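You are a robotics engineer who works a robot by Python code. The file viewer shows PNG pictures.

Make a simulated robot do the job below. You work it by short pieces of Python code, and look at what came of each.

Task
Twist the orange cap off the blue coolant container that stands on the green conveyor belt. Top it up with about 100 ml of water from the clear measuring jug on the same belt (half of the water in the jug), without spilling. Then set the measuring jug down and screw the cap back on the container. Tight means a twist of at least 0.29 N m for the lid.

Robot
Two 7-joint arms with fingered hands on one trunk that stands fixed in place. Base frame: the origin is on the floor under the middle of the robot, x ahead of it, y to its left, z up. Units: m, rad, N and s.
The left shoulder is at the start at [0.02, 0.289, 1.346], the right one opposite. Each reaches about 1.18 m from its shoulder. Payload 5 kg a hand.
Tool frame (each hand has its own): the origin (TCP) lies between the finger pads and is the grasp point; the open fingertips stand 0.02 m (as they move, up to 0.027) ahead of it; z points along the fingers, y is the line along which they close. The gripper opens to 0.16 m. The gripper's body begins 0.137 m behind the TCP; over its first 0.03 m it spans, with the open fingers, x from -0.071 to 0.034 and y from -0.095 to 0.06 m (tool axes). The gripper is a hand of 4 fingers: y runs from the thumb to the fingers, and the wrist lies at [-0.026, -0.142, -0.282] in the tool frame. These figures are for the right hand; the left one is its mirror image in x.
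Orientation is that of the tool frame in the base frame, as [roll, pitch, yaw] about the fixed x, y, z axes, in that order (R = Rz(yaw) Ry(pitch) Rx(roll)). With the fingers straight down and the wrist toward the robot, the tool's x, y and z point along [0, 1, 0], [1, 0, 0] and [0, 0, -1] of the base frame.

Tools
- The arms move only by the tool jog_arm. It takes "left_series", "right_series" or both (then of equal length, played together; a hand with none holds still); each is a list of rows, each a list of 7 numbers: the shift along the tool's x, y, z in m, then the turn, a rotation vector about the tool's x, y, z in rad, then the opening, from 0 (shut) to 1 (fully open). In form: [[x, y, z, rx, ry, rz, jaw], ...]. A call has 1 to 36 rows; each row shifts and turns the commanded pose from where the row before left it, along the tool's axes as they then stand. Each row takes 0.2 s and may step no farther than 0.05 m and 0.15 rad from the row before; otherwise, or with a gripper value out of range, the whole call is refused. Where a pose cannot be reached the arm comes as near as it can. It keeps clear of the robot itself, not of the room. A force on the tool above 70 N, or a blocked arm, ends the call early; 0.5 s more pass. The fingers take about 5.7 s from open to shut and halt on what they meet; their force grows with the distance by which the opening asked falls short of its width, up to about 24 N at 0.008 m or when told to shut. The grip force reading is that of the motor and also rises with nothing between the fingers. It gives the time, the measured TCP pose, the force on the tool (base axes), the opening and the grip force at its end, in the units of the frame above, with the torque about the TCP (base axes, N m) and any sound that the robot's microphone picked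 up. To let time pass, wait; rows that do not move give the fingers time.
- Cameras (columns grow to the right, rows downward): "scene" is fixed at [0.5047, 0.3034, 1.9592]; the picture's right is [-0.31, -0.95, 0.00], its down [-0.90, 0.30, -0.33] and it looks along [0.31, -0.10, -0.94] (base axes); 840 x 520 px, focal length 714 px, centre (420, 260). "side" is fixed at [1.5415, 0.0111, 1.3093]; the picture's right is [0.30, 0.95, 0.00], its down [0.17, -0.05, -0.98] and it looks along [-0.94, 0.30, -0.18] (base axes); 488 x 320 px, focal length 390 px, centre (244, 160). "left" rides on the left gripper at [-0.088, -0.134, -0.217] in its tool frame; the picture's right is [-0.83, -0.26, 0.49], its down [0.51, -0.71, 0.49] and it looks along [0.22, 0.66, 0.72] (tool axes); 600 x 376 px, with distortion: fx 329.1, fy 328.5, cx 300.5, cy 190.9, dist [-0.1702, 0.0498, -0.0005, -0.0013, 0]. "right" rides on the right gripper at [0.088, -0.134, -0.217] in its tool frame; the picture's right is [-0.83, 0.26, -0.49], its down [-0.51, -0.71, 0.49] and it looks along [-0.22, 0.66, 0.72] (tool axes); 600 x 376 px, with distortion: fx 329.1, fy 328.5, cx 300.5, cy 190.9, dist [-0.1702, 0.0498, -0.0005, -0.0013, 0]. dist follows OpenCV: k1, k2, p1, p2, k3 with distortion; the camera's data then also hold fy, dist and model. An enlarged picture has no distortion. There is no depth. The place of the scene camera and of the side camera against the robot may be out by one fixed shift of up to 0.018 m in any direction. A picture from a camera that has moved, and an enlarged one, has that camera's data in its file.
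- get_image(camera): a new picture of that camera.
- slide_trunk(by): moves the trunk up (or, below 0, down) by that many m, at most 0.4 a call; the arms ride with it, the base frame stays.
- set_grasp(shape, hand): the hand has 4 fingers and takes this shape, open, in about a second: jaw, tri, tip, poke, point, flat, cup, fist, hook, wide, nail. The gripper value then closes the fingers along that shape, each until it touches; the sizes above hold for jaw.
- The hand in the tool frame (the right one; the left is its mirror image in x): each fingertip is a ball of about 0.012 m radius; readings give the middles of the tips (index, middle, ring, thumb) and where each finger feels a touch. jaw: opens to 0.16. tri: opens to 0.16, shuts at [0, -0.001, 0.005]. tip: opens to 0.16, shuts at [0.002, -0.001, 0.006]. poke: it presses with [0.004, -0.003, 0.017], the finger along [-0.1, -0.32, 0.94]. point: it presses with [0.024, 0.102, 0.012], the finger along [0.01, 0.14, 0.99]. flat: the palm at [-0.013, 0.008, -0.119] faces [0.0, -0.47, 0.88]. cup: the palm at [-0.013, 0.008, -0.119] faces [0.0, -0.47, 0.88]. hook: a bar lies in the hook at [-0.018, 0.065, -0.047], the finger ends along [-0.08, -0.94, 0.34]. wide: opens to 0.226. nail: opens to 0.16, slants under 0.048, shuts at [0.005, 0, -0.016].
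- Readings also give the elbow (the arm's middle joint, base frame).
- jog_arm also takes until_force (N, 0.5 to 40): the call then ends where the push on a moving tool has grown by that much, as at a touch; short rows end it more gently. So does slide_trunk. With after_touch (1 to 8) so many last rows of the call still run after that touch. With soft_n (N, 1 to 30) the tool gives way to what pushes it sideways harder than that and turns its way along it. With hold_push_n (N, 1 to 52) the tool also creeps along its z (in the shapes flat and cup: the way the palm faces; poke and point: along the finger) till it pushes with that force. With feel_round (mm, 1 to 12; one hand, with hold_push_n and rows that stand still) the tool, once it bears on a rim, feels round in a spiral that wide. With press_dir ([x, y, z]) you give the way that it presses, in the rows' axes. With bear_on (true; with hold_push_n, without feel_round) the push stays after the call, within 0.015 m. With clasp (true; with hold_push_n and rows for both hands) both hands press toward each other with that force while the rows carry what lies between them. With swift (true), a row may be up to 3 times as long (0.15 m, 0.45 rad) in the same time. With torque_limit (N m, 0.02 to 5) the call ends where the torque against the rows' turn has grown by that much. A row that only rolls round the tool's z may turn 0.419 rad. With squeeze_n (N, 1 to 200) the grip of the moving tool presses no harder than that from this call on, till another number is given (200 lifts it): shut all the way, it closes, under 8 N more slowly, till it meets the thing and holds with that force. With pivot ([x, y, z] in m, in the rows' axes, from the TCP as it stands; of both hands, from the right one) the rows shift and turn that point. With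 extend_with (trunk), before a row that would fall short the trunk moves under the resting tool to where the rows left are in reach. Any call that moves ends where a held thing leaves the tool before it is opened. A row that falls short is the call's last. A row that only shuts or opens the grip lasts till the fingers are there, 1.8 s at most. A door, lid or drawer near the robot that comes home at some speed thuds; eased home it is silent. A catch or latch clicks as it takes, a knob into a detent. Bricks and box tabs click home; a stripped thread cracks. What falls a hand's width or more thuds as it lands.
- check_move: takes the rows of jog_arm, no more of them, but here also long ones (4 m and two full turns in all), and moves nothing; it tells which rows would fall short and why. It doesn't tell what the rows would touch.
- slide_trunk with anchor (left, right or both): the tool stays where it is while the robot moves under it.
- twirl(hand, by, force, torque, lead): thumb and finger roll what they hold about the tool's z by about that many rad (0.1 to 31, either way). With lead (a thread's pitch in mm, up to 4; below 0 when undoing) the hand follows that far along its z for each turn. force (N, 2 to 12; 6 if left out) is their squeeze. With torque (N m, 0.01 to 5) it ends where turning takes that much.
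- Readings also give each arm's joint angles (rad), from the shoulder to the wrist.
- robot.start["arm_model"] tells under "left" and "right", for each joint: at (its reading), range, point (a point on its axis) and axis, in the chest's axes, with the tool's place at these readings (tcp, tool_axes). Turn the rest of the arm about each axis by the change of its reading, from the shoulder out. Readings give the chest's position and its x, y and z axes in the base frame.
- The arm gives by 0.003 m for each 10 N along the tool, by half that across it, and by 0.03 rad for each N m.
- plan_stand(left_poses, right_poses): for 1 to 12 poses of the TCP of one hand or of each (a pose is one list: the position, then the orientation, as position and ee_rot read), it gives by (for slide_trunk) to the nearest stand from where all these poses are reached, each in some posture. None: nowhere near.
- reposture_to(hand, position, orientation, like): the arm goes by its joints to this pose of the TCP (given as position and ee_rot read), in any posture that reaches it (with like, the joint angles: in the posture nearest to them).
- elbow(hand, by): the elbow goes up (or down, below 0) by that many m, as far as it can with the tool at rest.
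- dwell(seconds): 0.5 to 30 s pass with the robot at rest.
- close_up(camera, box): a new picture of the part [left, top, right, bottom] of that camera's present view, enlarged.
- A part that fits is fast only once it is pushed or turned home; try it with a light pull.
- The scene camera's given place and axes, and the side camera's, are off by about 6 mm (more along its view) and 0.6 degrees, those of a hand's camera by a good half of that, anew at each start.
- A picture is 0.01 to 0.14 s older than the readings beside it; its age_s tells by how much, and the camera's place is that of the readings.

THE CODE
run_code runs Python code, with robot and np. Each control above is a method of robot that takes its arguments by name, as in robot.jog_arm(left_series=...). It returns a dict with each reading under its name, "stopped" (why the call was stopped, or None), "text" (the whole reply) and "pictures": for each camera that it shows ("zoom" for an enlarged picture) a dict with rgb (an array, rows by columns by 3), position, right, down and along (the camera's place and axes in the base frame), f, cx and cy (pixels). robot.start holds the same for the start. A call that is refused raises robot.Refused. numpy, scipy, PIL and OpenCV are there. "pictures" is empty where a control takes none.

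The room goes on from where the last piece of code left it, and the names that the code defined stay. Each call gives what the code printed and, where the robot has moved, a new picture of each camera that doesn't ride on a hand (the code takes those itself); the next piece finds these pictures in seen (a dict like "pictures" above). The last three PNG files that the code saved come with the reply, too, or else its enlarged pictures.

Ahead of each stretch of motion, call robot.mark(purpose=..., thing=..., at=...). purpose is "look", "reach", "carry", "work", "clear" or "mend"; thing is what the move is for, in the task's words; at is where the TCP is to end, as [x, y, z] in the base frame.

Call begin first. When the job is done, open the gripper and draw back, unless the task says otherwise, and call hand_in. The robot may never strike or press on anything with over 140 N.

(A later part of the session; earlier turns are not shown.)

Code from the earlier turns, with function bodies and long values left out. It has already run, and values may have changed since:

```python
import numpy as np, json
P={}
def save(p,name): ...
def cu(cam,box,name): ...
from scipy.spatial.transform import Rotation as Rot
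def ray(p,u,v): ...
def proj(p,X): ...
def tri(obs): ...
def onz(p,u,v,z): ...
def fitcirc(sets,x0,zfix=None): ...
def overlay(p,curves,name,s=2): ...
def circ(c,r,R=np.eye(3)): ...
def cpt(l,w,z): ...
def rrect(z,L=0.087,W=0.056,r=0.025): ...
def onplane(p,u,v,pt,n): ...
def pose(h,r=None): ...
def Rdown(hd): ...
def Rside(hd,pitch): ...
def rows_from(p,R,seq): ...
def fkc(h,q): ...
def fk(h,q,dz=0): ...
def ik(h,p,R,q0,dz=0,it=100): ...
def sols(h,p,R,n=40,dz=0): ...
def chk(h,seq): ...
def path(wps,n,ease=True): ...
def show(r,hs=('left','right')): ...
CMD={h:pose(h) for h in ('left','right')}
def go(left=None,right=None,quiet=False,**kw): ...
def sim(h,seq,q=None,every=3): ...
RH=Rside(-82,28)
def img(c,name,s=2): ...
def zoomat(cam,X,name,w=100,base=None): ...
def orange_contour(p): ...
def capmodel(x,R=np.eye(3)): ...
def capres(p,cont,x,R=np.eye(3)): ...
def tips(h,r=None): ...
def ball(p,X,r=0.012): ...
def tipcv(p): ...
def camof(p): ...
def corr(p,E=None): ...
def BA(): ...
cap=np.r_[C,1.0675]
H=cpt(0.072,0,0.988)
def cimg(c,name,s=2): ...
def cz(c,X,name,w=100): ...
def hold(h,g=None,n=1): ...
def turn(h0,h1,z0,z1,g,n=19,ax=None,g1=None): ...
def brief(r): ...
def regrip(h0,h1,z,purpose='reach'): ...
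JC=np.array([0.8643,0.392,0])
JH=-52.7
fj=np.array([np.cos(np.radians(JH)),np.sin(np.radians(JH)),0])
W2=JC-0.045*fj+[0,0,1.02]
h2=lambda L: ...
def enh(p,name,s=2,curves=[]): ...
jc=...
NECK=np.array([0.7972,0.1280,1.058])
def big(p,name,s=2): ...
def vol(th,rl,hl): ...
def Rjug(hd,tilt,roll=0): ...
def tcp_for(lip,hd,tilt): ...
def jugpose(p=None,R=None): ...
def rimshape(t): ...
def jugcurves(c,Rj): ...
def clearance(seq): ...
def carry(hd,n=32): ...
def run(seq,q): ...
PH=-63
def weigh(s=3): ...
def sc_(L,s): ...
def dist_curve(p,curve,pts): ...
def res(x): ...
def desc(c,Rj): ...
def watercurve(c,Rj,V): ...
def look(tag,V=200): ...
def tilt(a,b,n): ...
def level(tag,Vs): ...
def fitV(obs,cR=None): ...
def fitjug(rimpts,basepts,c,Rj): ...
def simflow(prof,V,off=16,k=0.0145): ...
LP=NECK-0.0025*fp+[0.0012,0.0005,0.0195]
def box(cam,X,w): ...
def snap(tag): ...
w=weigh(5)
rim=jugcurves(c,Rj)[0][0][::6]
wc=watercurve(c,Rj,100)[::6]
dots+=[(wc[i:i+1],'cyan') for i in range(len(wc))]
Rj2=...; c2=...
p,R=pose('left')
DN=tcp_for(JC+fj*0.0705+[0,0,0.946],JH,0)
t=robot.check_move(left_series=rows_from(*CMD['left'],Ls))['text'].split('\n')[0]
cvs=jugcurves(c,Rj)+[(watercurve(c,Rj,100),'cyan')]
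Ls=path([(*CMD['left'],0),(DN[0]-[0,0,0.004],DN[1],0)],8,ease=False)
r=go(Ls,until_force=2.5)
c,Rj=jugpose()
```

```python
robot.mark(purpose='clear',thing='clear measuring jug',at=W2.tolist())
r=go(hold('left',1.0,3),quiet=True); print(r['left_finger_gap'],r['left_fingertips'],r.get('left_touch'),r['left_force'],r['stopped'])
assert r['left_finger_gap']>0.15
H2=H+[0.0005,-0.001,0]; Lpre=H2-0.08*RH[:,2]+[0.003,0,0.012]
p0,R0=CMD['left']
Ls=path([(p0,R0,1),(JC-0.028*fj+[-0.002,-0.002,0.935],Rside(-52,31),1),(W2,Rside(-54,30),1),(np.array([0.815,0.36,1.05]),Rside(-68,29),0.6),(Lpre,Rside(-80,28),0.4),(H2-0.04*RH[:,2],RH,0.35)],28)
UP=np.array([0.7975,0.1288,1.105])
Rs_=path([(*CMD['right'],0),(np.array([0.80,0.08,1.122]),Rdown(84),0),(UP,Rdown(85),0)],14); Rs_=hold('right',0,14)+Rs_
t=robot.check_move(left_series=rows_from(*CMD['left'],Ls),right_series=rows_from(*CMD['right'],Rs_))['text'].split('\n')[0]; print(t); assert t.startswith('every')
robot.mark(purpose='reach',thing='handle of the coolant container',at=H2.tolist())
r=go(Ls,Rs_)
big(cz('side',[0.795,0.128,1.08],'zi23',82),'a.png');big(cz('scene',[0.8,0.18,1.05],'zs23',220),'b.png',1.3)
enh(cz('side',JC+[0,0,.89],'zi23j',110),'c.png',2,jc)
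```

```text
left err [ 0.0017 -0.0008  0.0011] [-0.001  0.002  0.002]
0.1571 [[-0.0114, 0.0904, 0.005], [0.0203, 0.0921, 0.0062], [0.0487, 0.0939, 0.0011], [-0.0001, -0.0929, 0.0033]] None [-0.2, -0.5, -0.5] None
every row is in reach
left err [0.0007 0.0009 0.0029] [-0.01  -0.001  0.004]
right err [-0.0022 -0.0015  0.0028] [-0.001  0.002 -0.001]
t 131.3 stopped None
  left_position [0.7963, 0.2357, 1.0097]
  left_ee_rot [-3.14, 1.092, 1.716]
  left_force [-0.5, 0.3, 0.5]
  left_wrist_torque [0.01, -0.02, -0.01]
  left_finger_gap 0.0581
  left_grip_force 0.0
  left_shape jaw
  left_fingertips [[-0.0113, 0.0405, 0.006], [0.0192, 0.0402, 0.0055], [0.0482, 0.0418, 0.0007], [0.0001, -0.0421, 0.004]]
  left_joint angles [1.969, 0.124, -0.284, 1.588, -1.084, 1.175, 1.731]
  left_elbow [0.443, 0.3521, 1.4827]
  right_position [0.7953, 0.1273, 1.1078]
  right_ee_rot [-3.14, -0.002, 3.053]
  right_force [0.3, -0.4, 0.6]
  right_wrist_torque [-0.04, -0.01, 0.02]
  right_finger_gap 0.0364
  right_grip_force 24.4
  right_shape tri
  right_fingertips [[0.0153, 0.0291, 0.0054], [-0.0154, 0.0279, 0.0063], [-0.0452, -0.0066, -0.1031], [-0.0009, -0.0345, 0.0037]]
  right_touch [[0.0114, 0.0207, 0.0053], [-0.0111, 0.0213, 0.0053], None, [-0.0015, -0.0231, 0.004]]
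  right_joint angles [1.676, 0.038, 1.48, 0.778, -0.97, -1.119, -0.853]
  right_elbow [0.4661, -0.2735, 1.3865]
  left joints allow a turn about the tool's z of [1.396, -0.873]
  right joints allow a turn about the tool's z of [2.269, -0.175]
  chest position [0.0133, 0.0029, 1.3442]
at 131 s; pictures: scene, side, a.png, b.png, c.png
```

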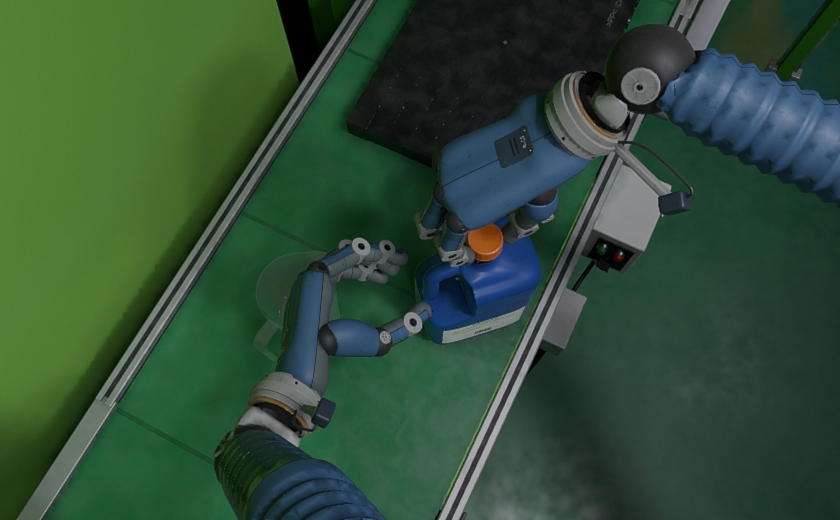

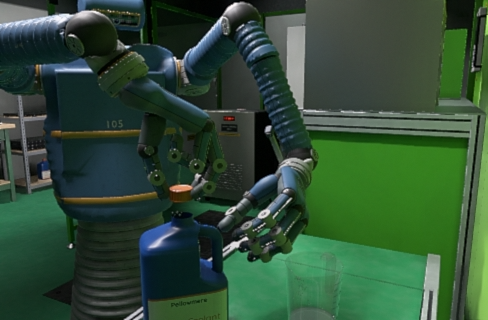

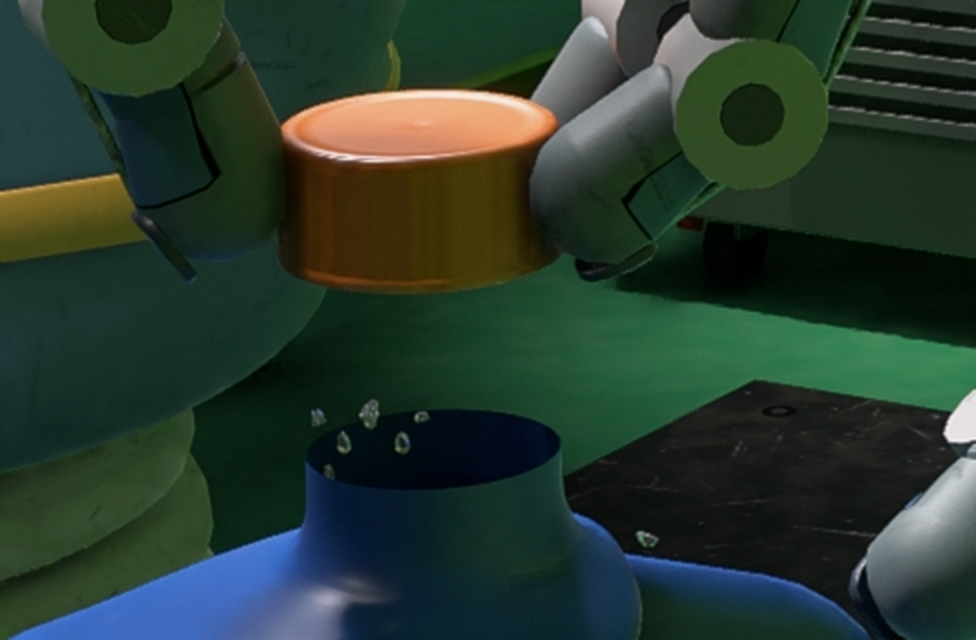

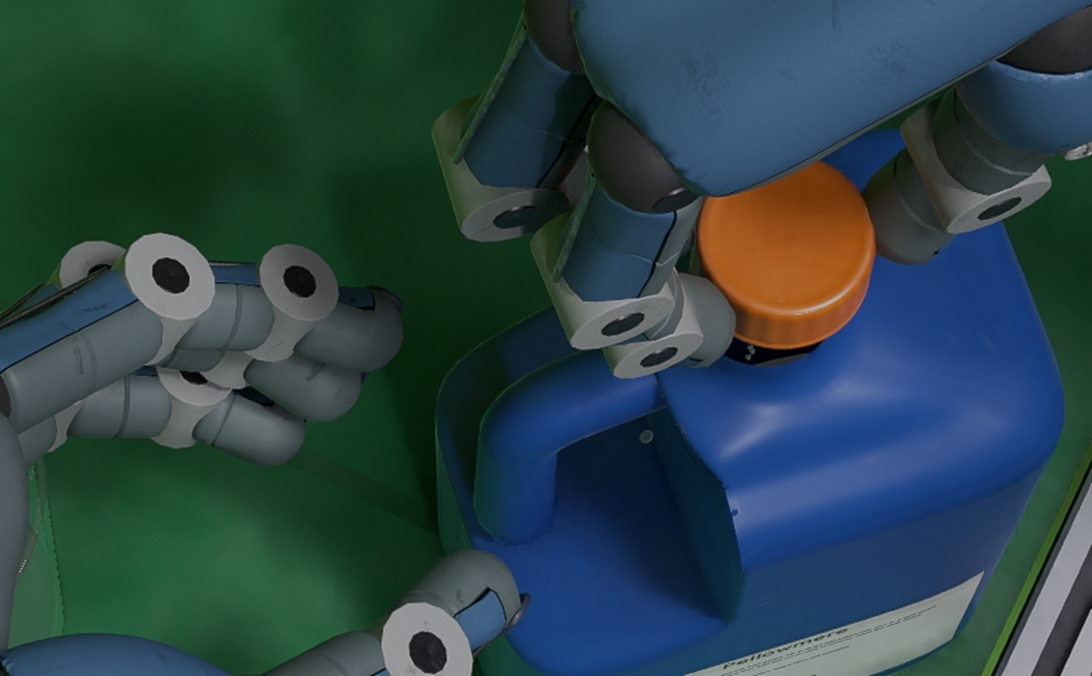

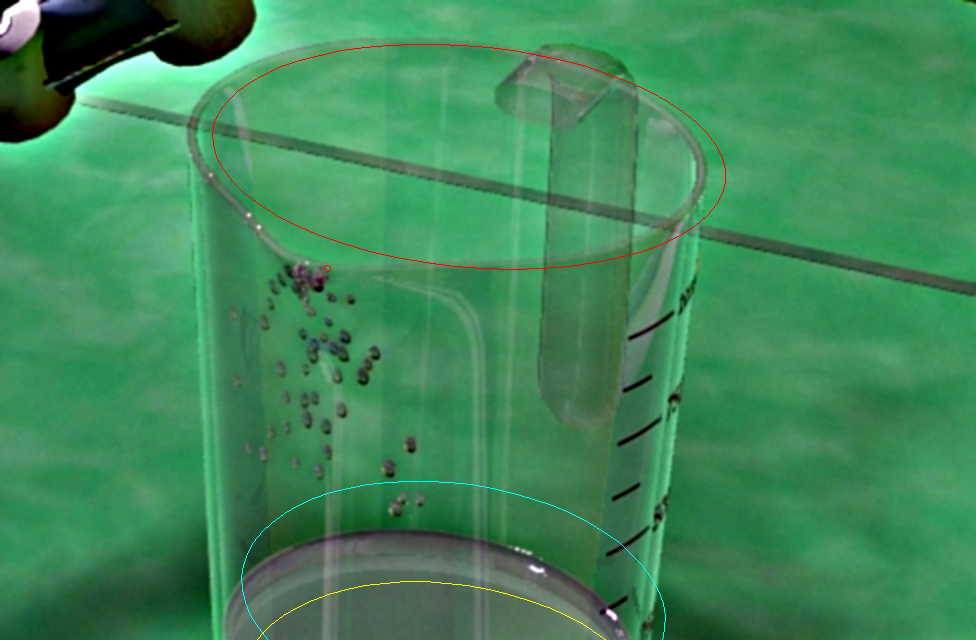

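```python
Ls=path([(*CMD['left'],.35),(H2,RH,0.28)],7); Ls+=[(H2,RH,0)]*4
UP2=np.array([0.7988,0.1296,1.096])
Rs_=path([(*CMD['right'],0),(UP2,Rdown(85),0)],7); Rs_+=[Rs_[-1]]*4
r=go(Ls,Rs_,quiet=True);brief(r)
p,R=pose('right'); cc=p+R@[-0.0005,0,-0.0058]
cv=[(circ(NECK,0.021),'white'),(capmodel([*cc,.0236,.0226]),'cyan')]
overlay(cz('side',[0.795,0.128,1.08],'zi24',82),cv,'a.png');overlay(cz('scene',cap,'zs24',140),cv,'b.png',1.3);overlay(cz('left',cap,'zl24',200),cv,'c.png'); print(cc)
```

```text
left err [0.0005 0.0008 0.0037] [-0.009 -0.002  0.004]
right err [-0.0043 -0.0013  0.0041] [ 0.002  0.001 -0.003]
t 135.1 stopped None
   left_position [0.801, 0.2006, 0.9917]
   left_force [0.3, -0.9, 1.6]
   left_mean force [0.51, -0.11, 0.79]
   left_wrist_torque [0.01, -0.03, 0.04]
   left_finger_gap 0.0135
   left_grip_force 24.2
   left_fingertips [[-0.011, 0.0175, 0.007], [0.02, 0.0199, 0.0057], [0.0483, 0.012, 0.0011], [0.0002, -0.0232, 0.0045]]
   left_touch [[-0.0081, 0.0089, 0.0048], [0.0179, 0.0106, 0.0098], None, [0.0003, -0.0137, 0.0042]]
   right_position [0.7945, 0.1283, 1.1001]
   right_force [-1.1, 0.2, -1.1]
   right_mean force [0.11, 0.05, 0.03]
   right_wrist_torque [0.0, 0.01, 0.0]
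   right_finger_gap 0.0364
   right_grip_force 23.9
   right_fingertips [[0.0153, 0.0291, 0.0054], [-0.0154, 0.0279, 0.0063], [-0.0452, -0.0066, -0.1031], [-0.0009, -0.0345, 0.0037]]
   right_touch [[0.0116, 0.0216, 0.0063], [-0.0119, 0.0208, 0.0058], None, [-0.0019, -0.023, 0.0036]]
[0.795  0.1282 1.1059]
at 135 s; pictures: scene, side, a.png, b.png, c.png
```

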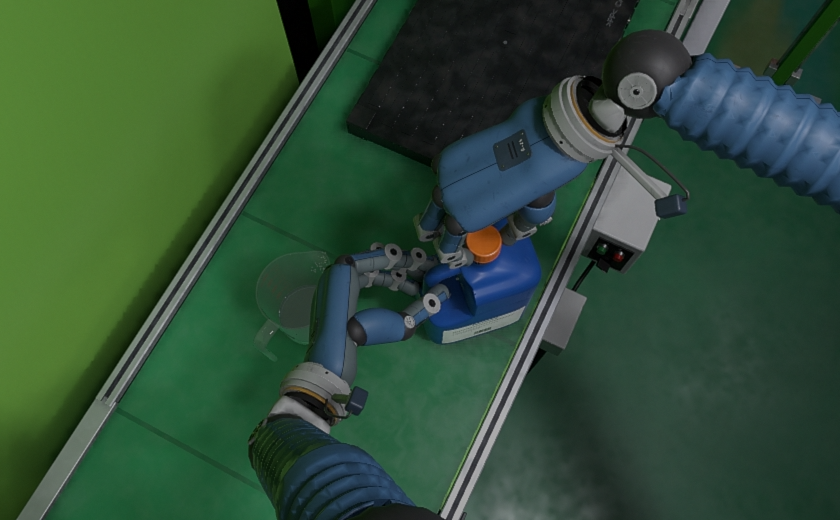

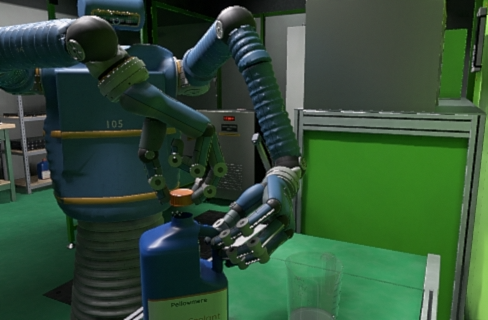

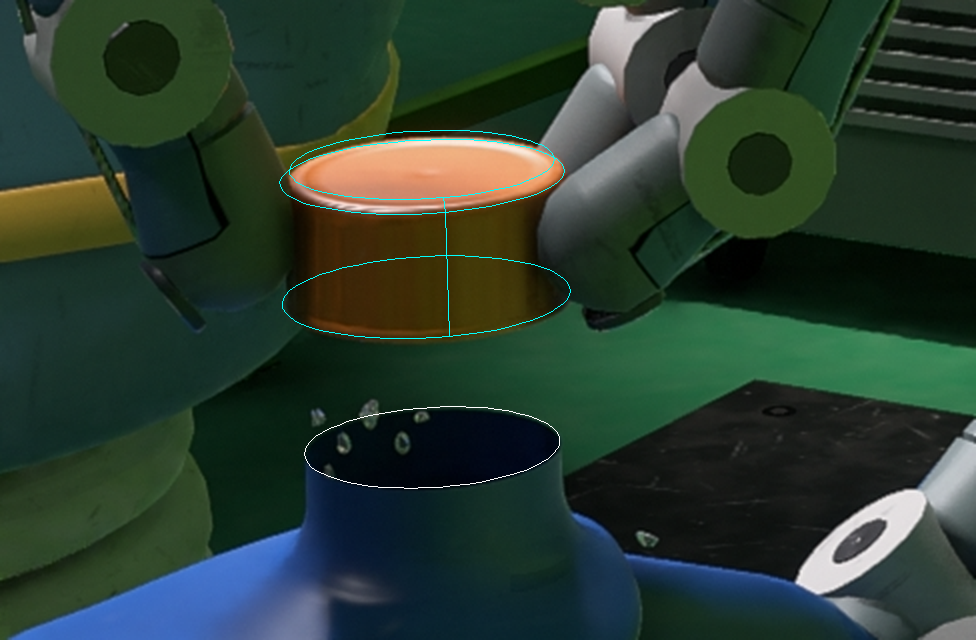

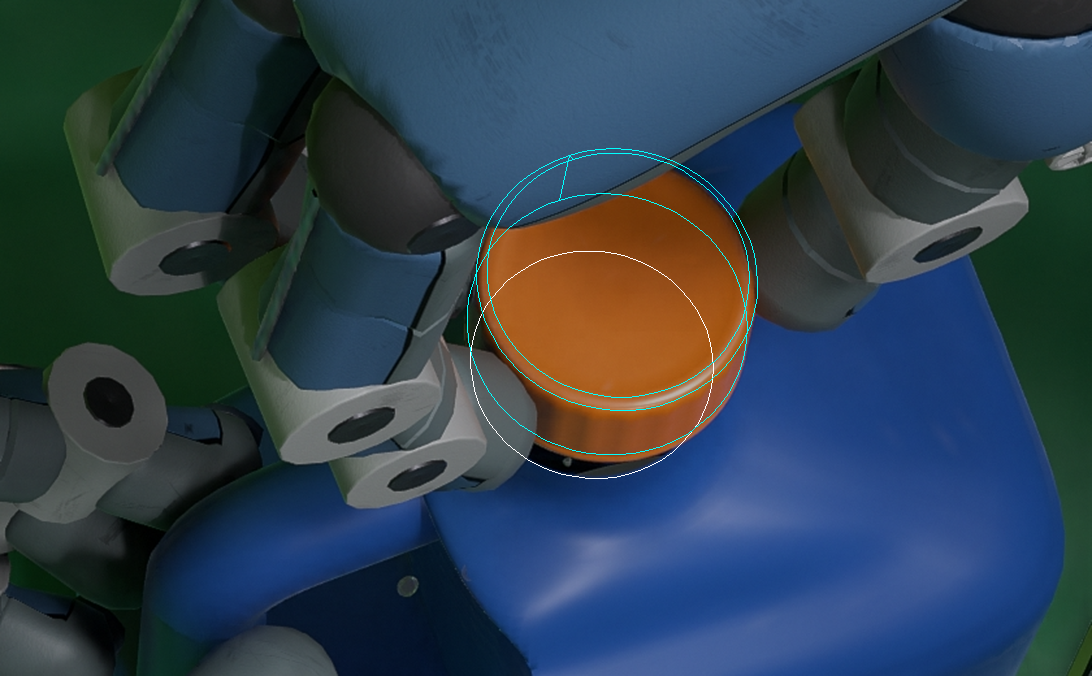

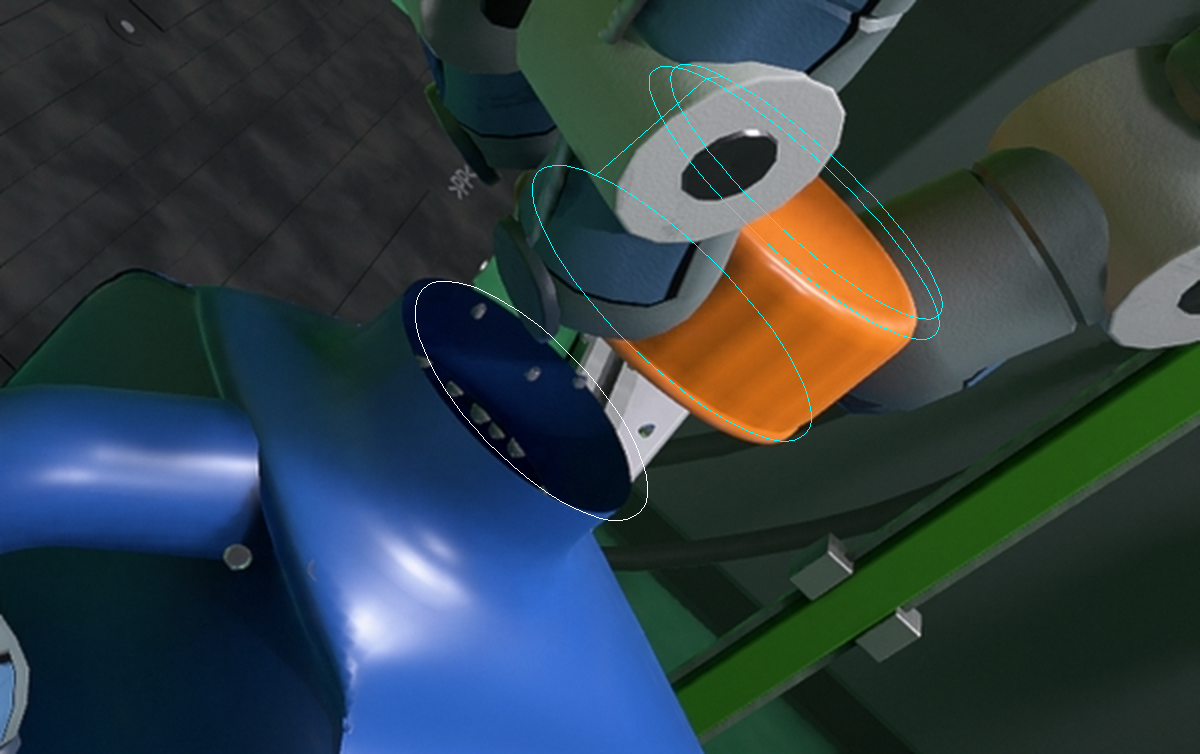

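```python
CMD['right']=pose('right'); AX=np.array([0.7970,0.1282])
robot.mark(purpose='carry',thing='orange cap',at=[*AX,1.072])
seq=path([(*CMD['right'],0),(np.r_[AX,1.093],Rdown(85),0),(np.r_[AX,1.068],Rdown(85),0)],14,ease=False)
r=go(right=seq,until_force=4,quiet=True);brief(r)
big(cz('side',[0.795,0.128,1.07],'zi25',82),'a.png');big(cz('left',cap,'zl25',200),'c.png')
```

```text
right err [-0.0001  0.0018  0.0198] [0.001 0.001 0.008]
t 137.2 stopped stopped in row 8 (right hand): the force on the tool changed by as much as was asked; the commanded pose now lies on the row's line, as far along as the tool got
   left_position [0.801, 0.2006, 0.9917]
   left_force [-0.1, -1.1, 1.2]
   left_wrist_torque [-0.01, -0.04, 0.02]
   left_finger_gap 0.0134
   left_grip_force 23.9
   left_fingertips [[-0.011, 0.0175, 0.007], [0.0202, 0.019, 0.0055], [0.0483, 0.012, 0.0011], [0.0002, -0.0232, 0.0045]]
   left_touch [[-0.008, 0.0092, 0.0049], [0.0175, 0.0097, 0.0091], None, [0.0006, -0.0135, 0.0036]]
   right_position [0.7969, 0.13, 1.0878]
   right_force [0.5, 1.2, 1.4]
   right_wrist_torque [-0.02, -0.01, 0.0]
   right_finger_gap 0.0364
   right_grip_force 23.9
   right_fingertips [[0.0153, 0.0291, 0.0054], [-0.0154, 0.0279, 0.0063], [-0.0452, -0.0066, -0.1031], [-0.0009, -0.0345, 0.0037]]
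   right_touch [[0.0119, 0.0211, 0.0058], [-0.0101, 0.0208, 0.0064], None, [-0.0019, -0.0233, 0.0037]]
at 137 s; pictures: scene, side, a.png, c.png
```

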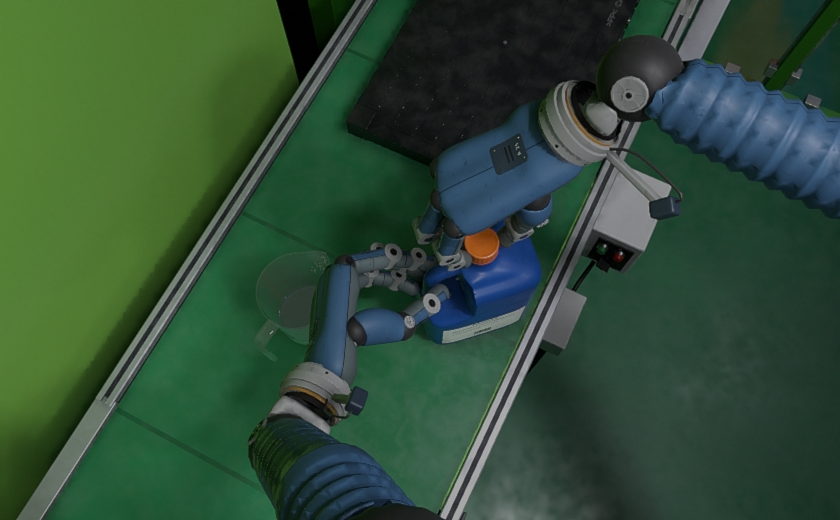

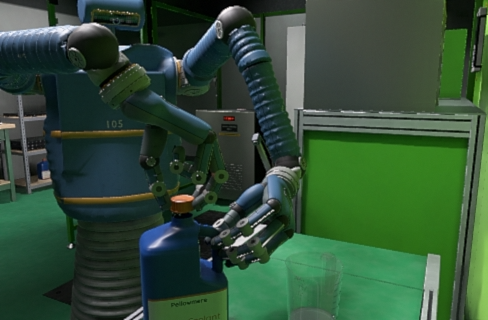

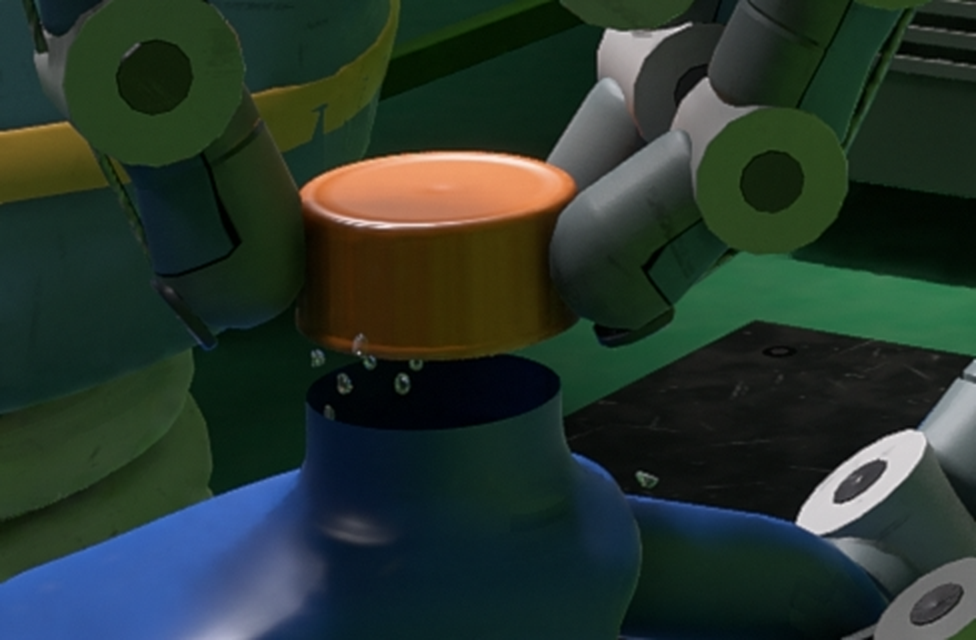

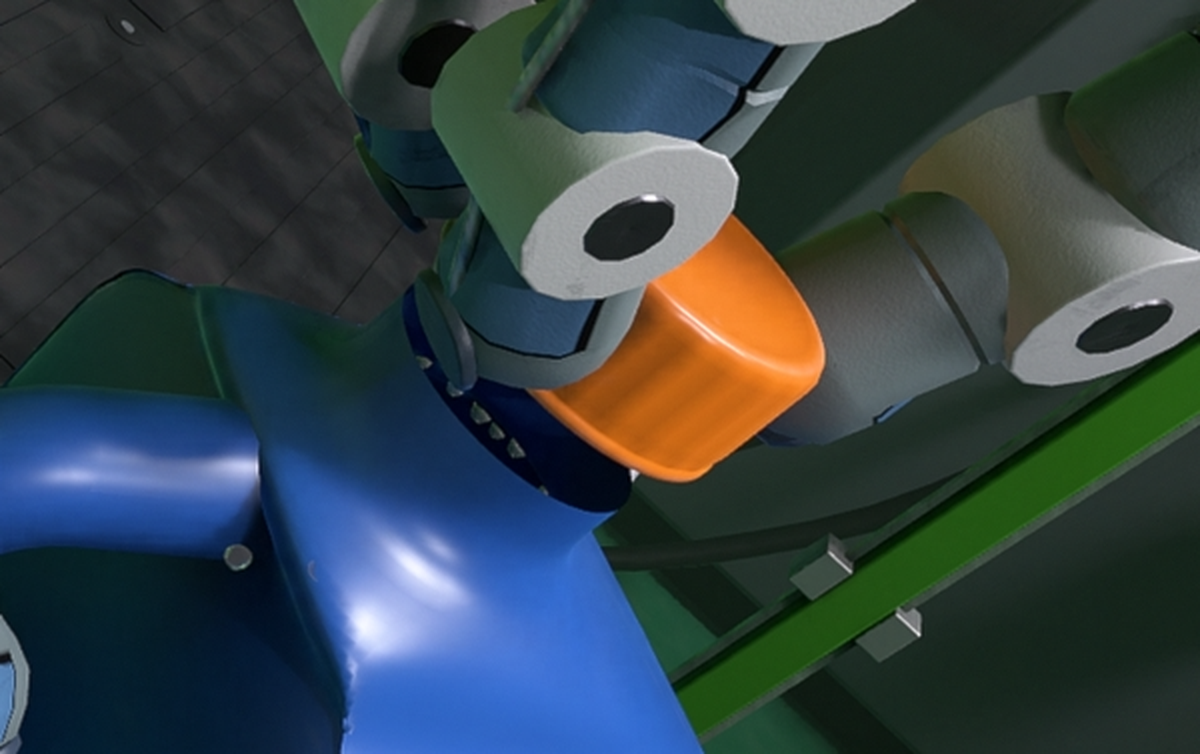

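```python
CMD['right']=pose('right'); p0,R0=CMD['right']
seq=[(np.r_[0.7970,0.1280,1.0884],Rdown(85),0),(np.r_[0.7970,0.1278,1.0880],Rdown(85),0)]+path([(np.r_[0.7970,0.1278,1.088],Rdown(85),0),(np.r_[0.7970,0.1278,1.068],Rdown(85),0)],10,ease=False)
r=go(right=seq,until_force=5,quiet=True);brief(r)
big(cz('side',[0.795,0.128,1.07],'zi26',82),'a.png');big(cz('left',cap,'zl26',200),'c.png')
```

```text
right err [ 0.0015 -0.0019  0.0184] [-0.001  0.004 -0.002]
t 138.9 stopped stopped in row 6 (right hand): the force on the tool changed by as much as was asked; the commanded pose now lies on the row's line, as far along as the tool got
   left_position [0.801, 0.2006, 0.9917]
   left_force [0.0, -0.7, 0.8]
   left_wrist_torque [0.0, -0.03, 0.04]
   left_finger_gap 0.0134
   left_grip_force 24.6
   left_fingertips [[-0.011, 0.0175, 0.007], [0.0202, 0.019, 0.0055], [0.0483, 0.012, 0.0011], [0.0002, -0.0232, 0.0045]]
   left_touch [[-0.0079, 0.0098, 0.0043], [0.0184, 0.0097, 0.0091], None, [-0.0005, -0.014, 0.0037]]
   right_position [0.7985, 0.1259, 1.0864]
   right_force [-0.2, -0.5, 2.1]
   right_wrist_torque [0.01, -0.04, -0.02]
   right_finger_gap 0.0366
   right_grip_force 24.0
   right_fingertips [[0.0158, 0.0284, 0.0056], [-0.0154, 0.0279, 0.0063], [-0.0452, -0.0066, -0.1031], [0.0005, -0.034, 0.0045]]
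   right_touch [[0.0125, 0.0199, 0.0063], [-0.0113, 0.0194, 0.0067], None, [-0.0002, -0.0236, 0.0052]]
at 139 s; pictures: scene, side, a.png, c.png
```

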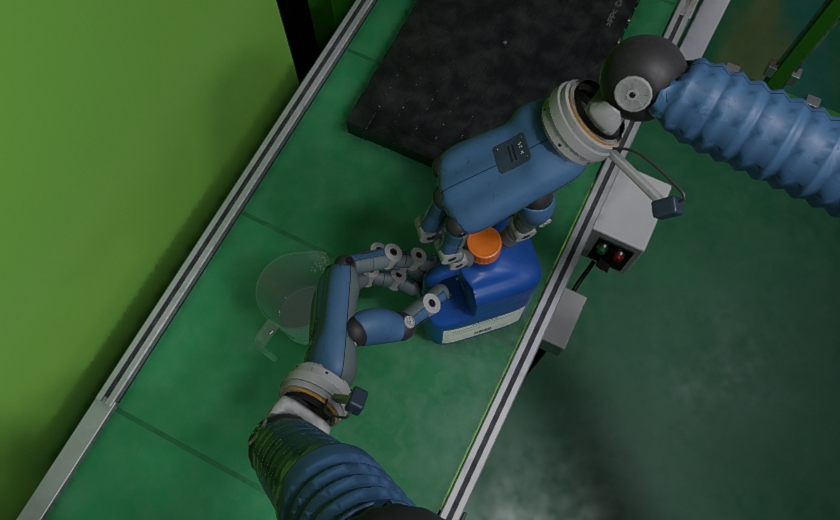

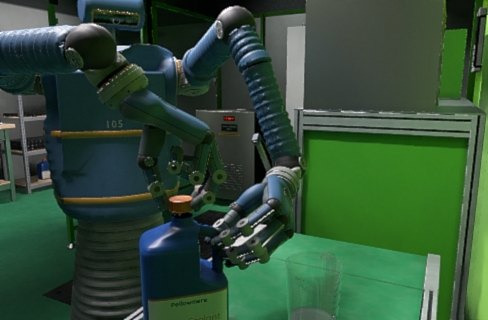

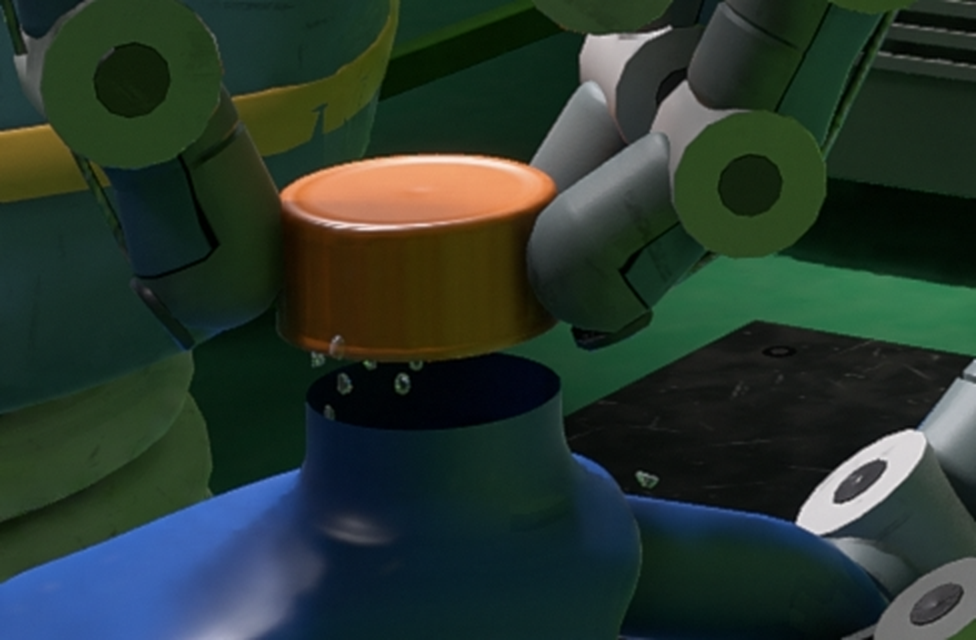

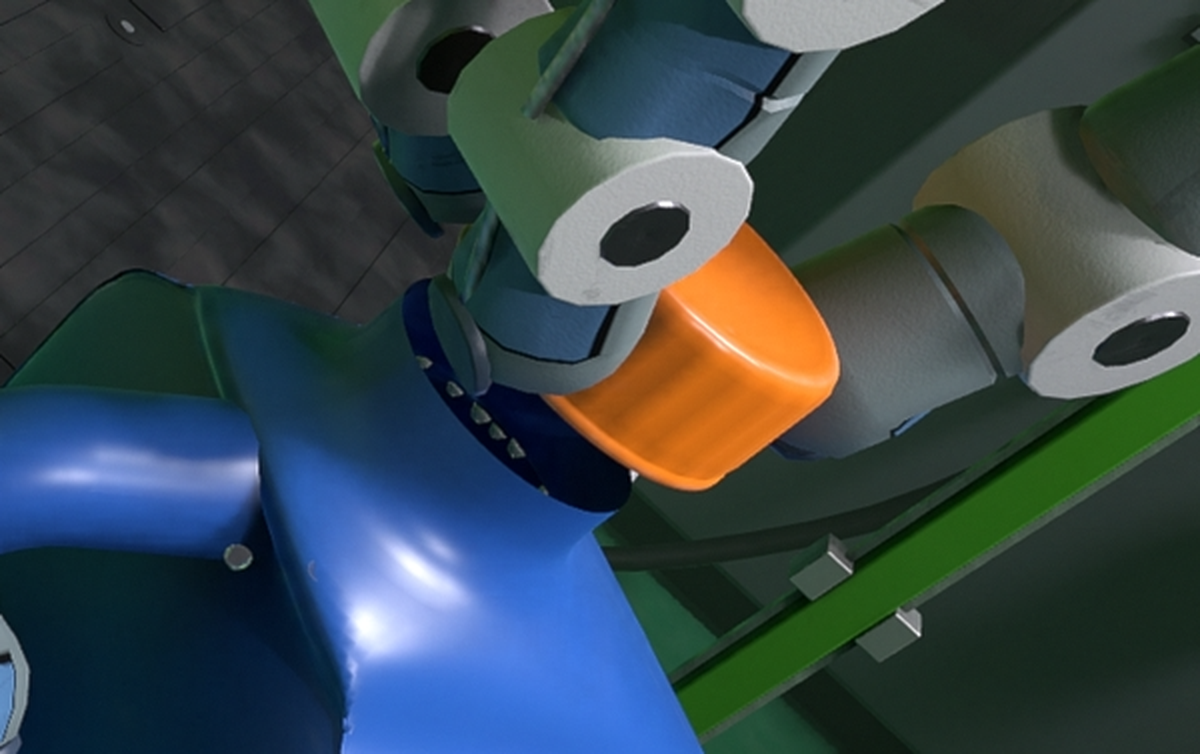

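```python
p,R=pose('right'); cc=np.r_[NECK[:2],p[2]+0.005]
cv=[(circ(cc-[0,0,0.002],0.023),'cyan'),(circ(cc-[0,0,0.0222],0.0236),'white')]
overlay(cz('side',[0.795,0.128,1.07],'zi27',82),cv,'a.png')
a=cz('scene',cap,'zs27',140); im=overlay(a,cv,'b.png',3); u,v=proj(a,cc)[0]*3; im.crop((u-500,v-380,u+500,v+480)).save('b.png')
a=corr(P['sc_cap']); c0=np.array([0.7947,0.129,1.074]); im=overlay(a,[(circ(c0-[0,0,0.002],0.023),'cyan'),(circ(c0-[0,0,0.0222],0.0236),'white')],'c.png',3); u,v=proj(a,c0)[0]*3; im.crop((u-500,v-380,u+500,v+480)).save('c.png')
```

```text
at 139 s; pictures: a.png, b.png, c.png
```

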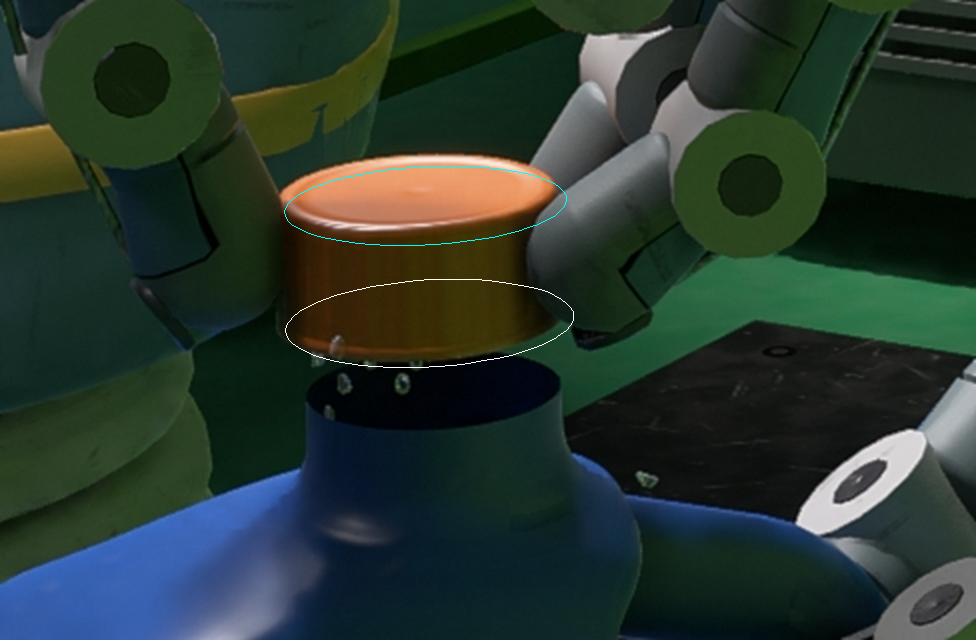

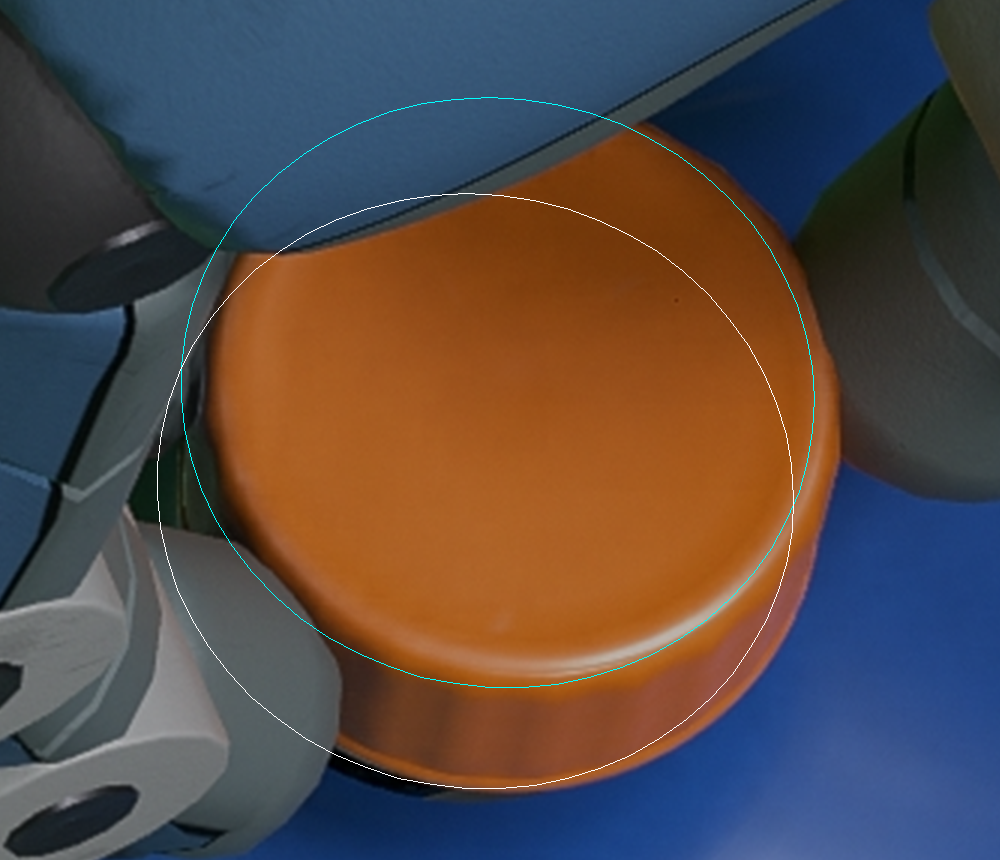

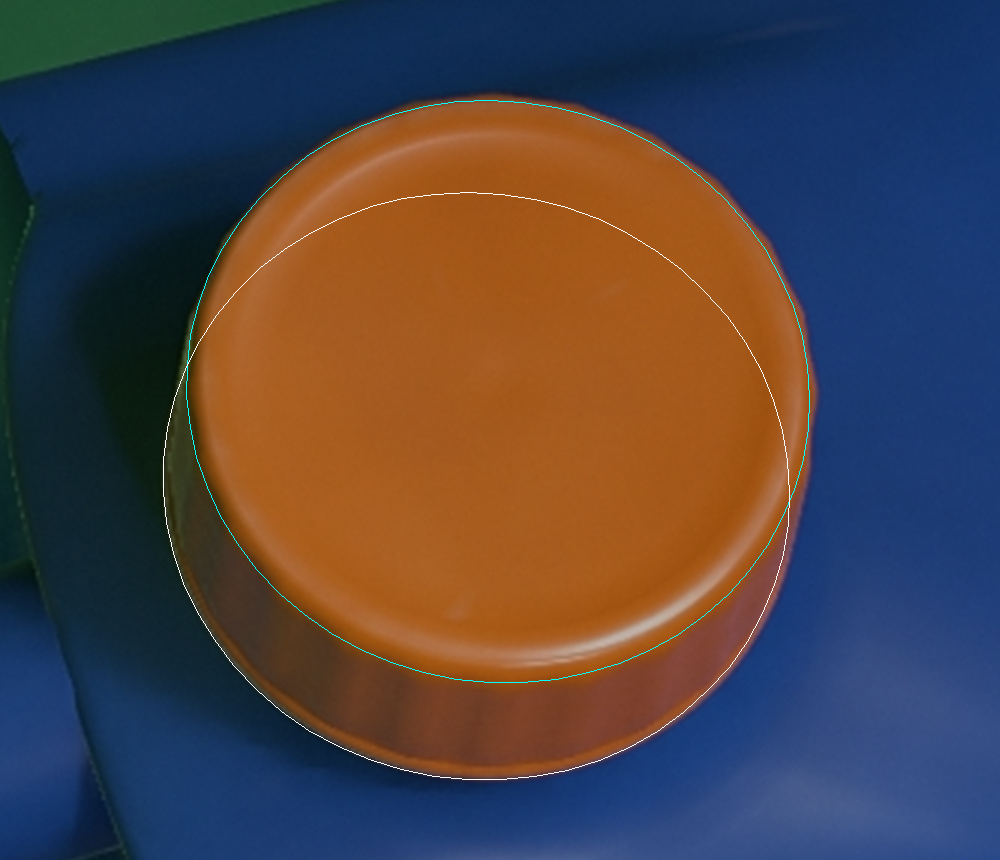

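```python
CMD['right']=pose('right'); p0,R0=CMD['right']
robot.mark(purpose='carry',thing='orange cap',at=[*AX,1.072])
seq=[(p0+np.array([0.0013,0.0016,0])*k/4,R0,0) for k in range(1,5)]; seq+=[seq[-1]]*10
r=go(right=seq,hold_push_n=3.5,quiet=True);brief(r); CMD['right']=pose('right')
big(cz('side',[0.795,0.128,1.07],'zi28',82),'a.png');big(cz('left',cap,'zl28',200),'c.png')
```

```text
right err [-0.0005  0.     -0.015 ] [-0.001  0.     0.   ]
t 142.1 stopped None
   left_position [0.801, 0.2008, 0.9917]
   left_force [-0.2, -0.7, 1.2]
   left_mean force [0.32, -0.53, 1.11]
   left_wrist_torque [0.02, -0.02, 0.02]
   left_finger_gap 0.0133
   left_grip_force 23.8
   left_fingertips [[-0.011, 0.0175, 0.007], [0.0184, 0.0191, 0.0062], [0.0483, 0.012, 0.0011], [0.0002, -0.0232, 0.0045]]
   left_touch [[-0.0081, 0.0093, 0.0047], [0.0184, 0.0101, 0.0091], None, [0.0002, -0.0141, 0.0043]]
   right_position [0.7993, 0.1275, 1.0714]
   right_force [-0.2, -1.1, 1.5]
   right_mean force [-0.04, -0.16, 0.05]
   right_wrist_torque [-0.03, -0.03, 0.03]
   right_finger_gap 0.0361
   right_grip_force 23.7
   right_fingertips [[0.0158, 0.0284, 0.0056], [-0.0154, 0.0279, 0.0063], [-0.0452, -0.0066, -0.1031], [0.0005, -0.034, 0.0045]]
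   right_touch [[0.0123, 0.0208, 0.0057], [-0.0117, 0.0195, 0.0066], None, [-0.0009, -0.0231, 0.004]]
at 142 s; pictures: scene, side, a.png, c.png
```

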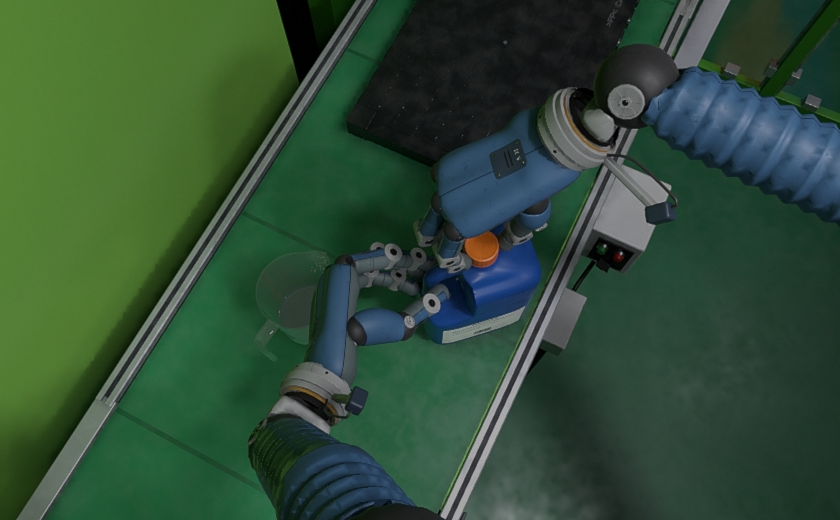

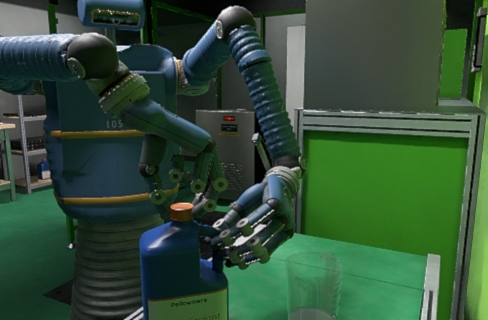

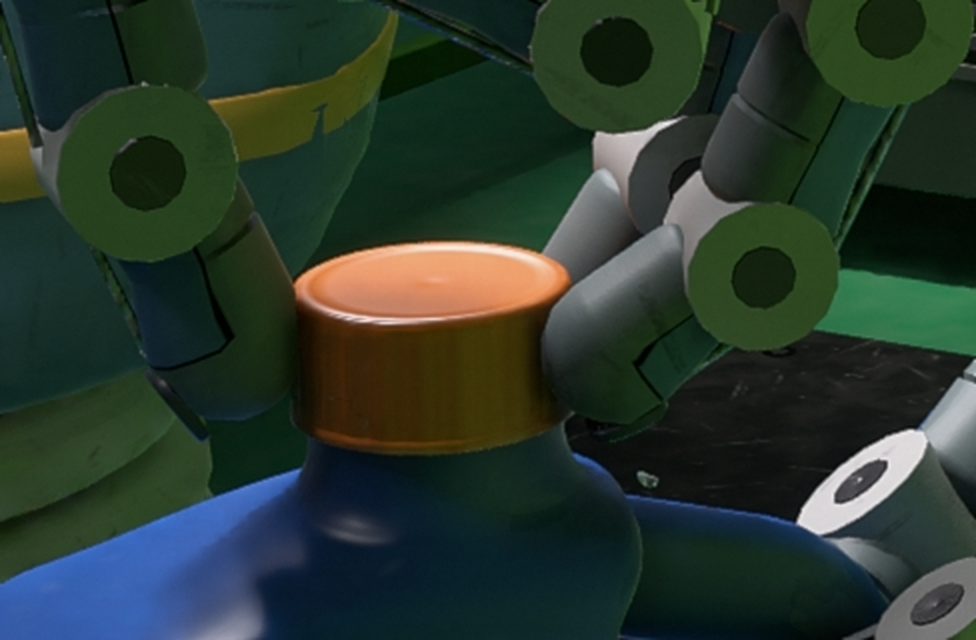

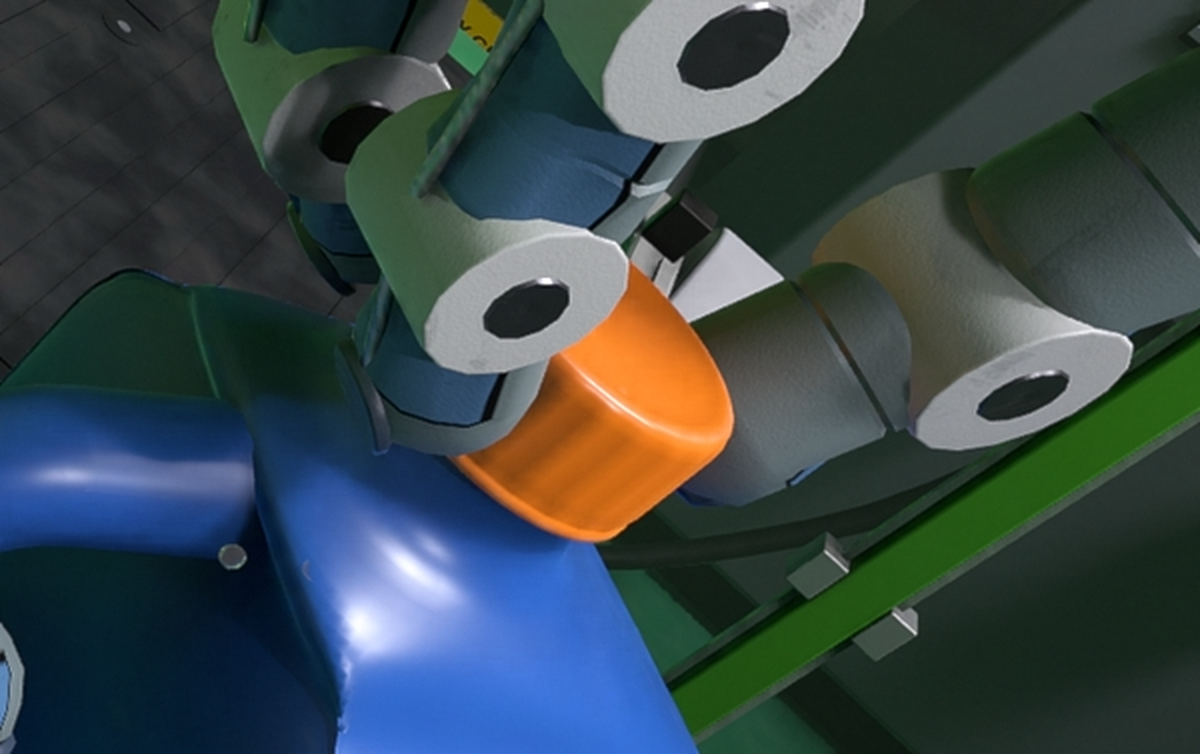

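```python
def heading(): 
    R=pose('right')[1]; return np.degrees(np.arctan2(R[1,1],R[0,1]))
def screw(h1,n=19,tl=0.5,push=4):
    CMD['right']=pose('right'); p0,R0=CMD['right']
    robot.mark(purpose='work',thing='orange cap',at=(p0-[0,0,0.001]).tolist())
    seq=path([(p0,R0,0),(p0,R0@Rot.from_rotvec([0,0,np.radians(heading()-h1)]).as_matrix(),0)],n)
    r=go(right=seq,hold_push_n=push,torque_limit=tl,quiet=True);brief(r); CMD['right']=pose('right'); print('heading',heading(),r['right_ee_rot']); return r
r=screw(-35)
big(cz('side',[0.79,0.17,1.03],'zi29',150),'a.png');big(cz('left',cap,'zl29',200),'c.png')
```

```text
right err [ 0.0004 -0.0002 -0.0004] [-0.001 -0.005  0.   ]
t 146.4 stopped None
   left_position [0.8013, 0.2009, 0.9918]
   left_force [2.0, 0.6, 1.0]
   left_wrist_torque [0.02, -0.01, 0.07]
   left_finger_gap 0.0133
   left_grip_force 23.6
   left_fingertips [[-0.011, 0.0175, 0.007], [0.0192, 0.02, 0.0071], [0.0483, 0.012, 0.0011], [0.0002, -0.0232, 0.0045]]
   left_touch [[-0.0087, 0.0096, 0.0049], [0.0193, 0.0103, 0.0092], None, [-0.0001, -0.0144, 0.004]]
   right_position [0.7997, 0.1273, 1.071]
   right_force [-4.1, 0.0, 4.1]
   right_wrist_torque [0.01, 0.07, 0.06]
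   right_finger_gap 0.0359
   right_grip_force 24.1
   right_fingertips [[0.0158, 0.0284, 0.0056], [-0.0154, 0.0279, 0.0063], [-0.0452, -0.0066, -0.1031], [-0.0017, -0.0342, 0.0036]]
   right_touch [[0.0121, 0.0194, 0.0059], [-0.0113, 0.0195, 0.0058], None, [-0.0028, -0.0234, 0.0041]]
heading -34.995754570756475 [3.139, 0.002, 0.96]
at 146 s; pictures: scene, side, a.png, c.png
```

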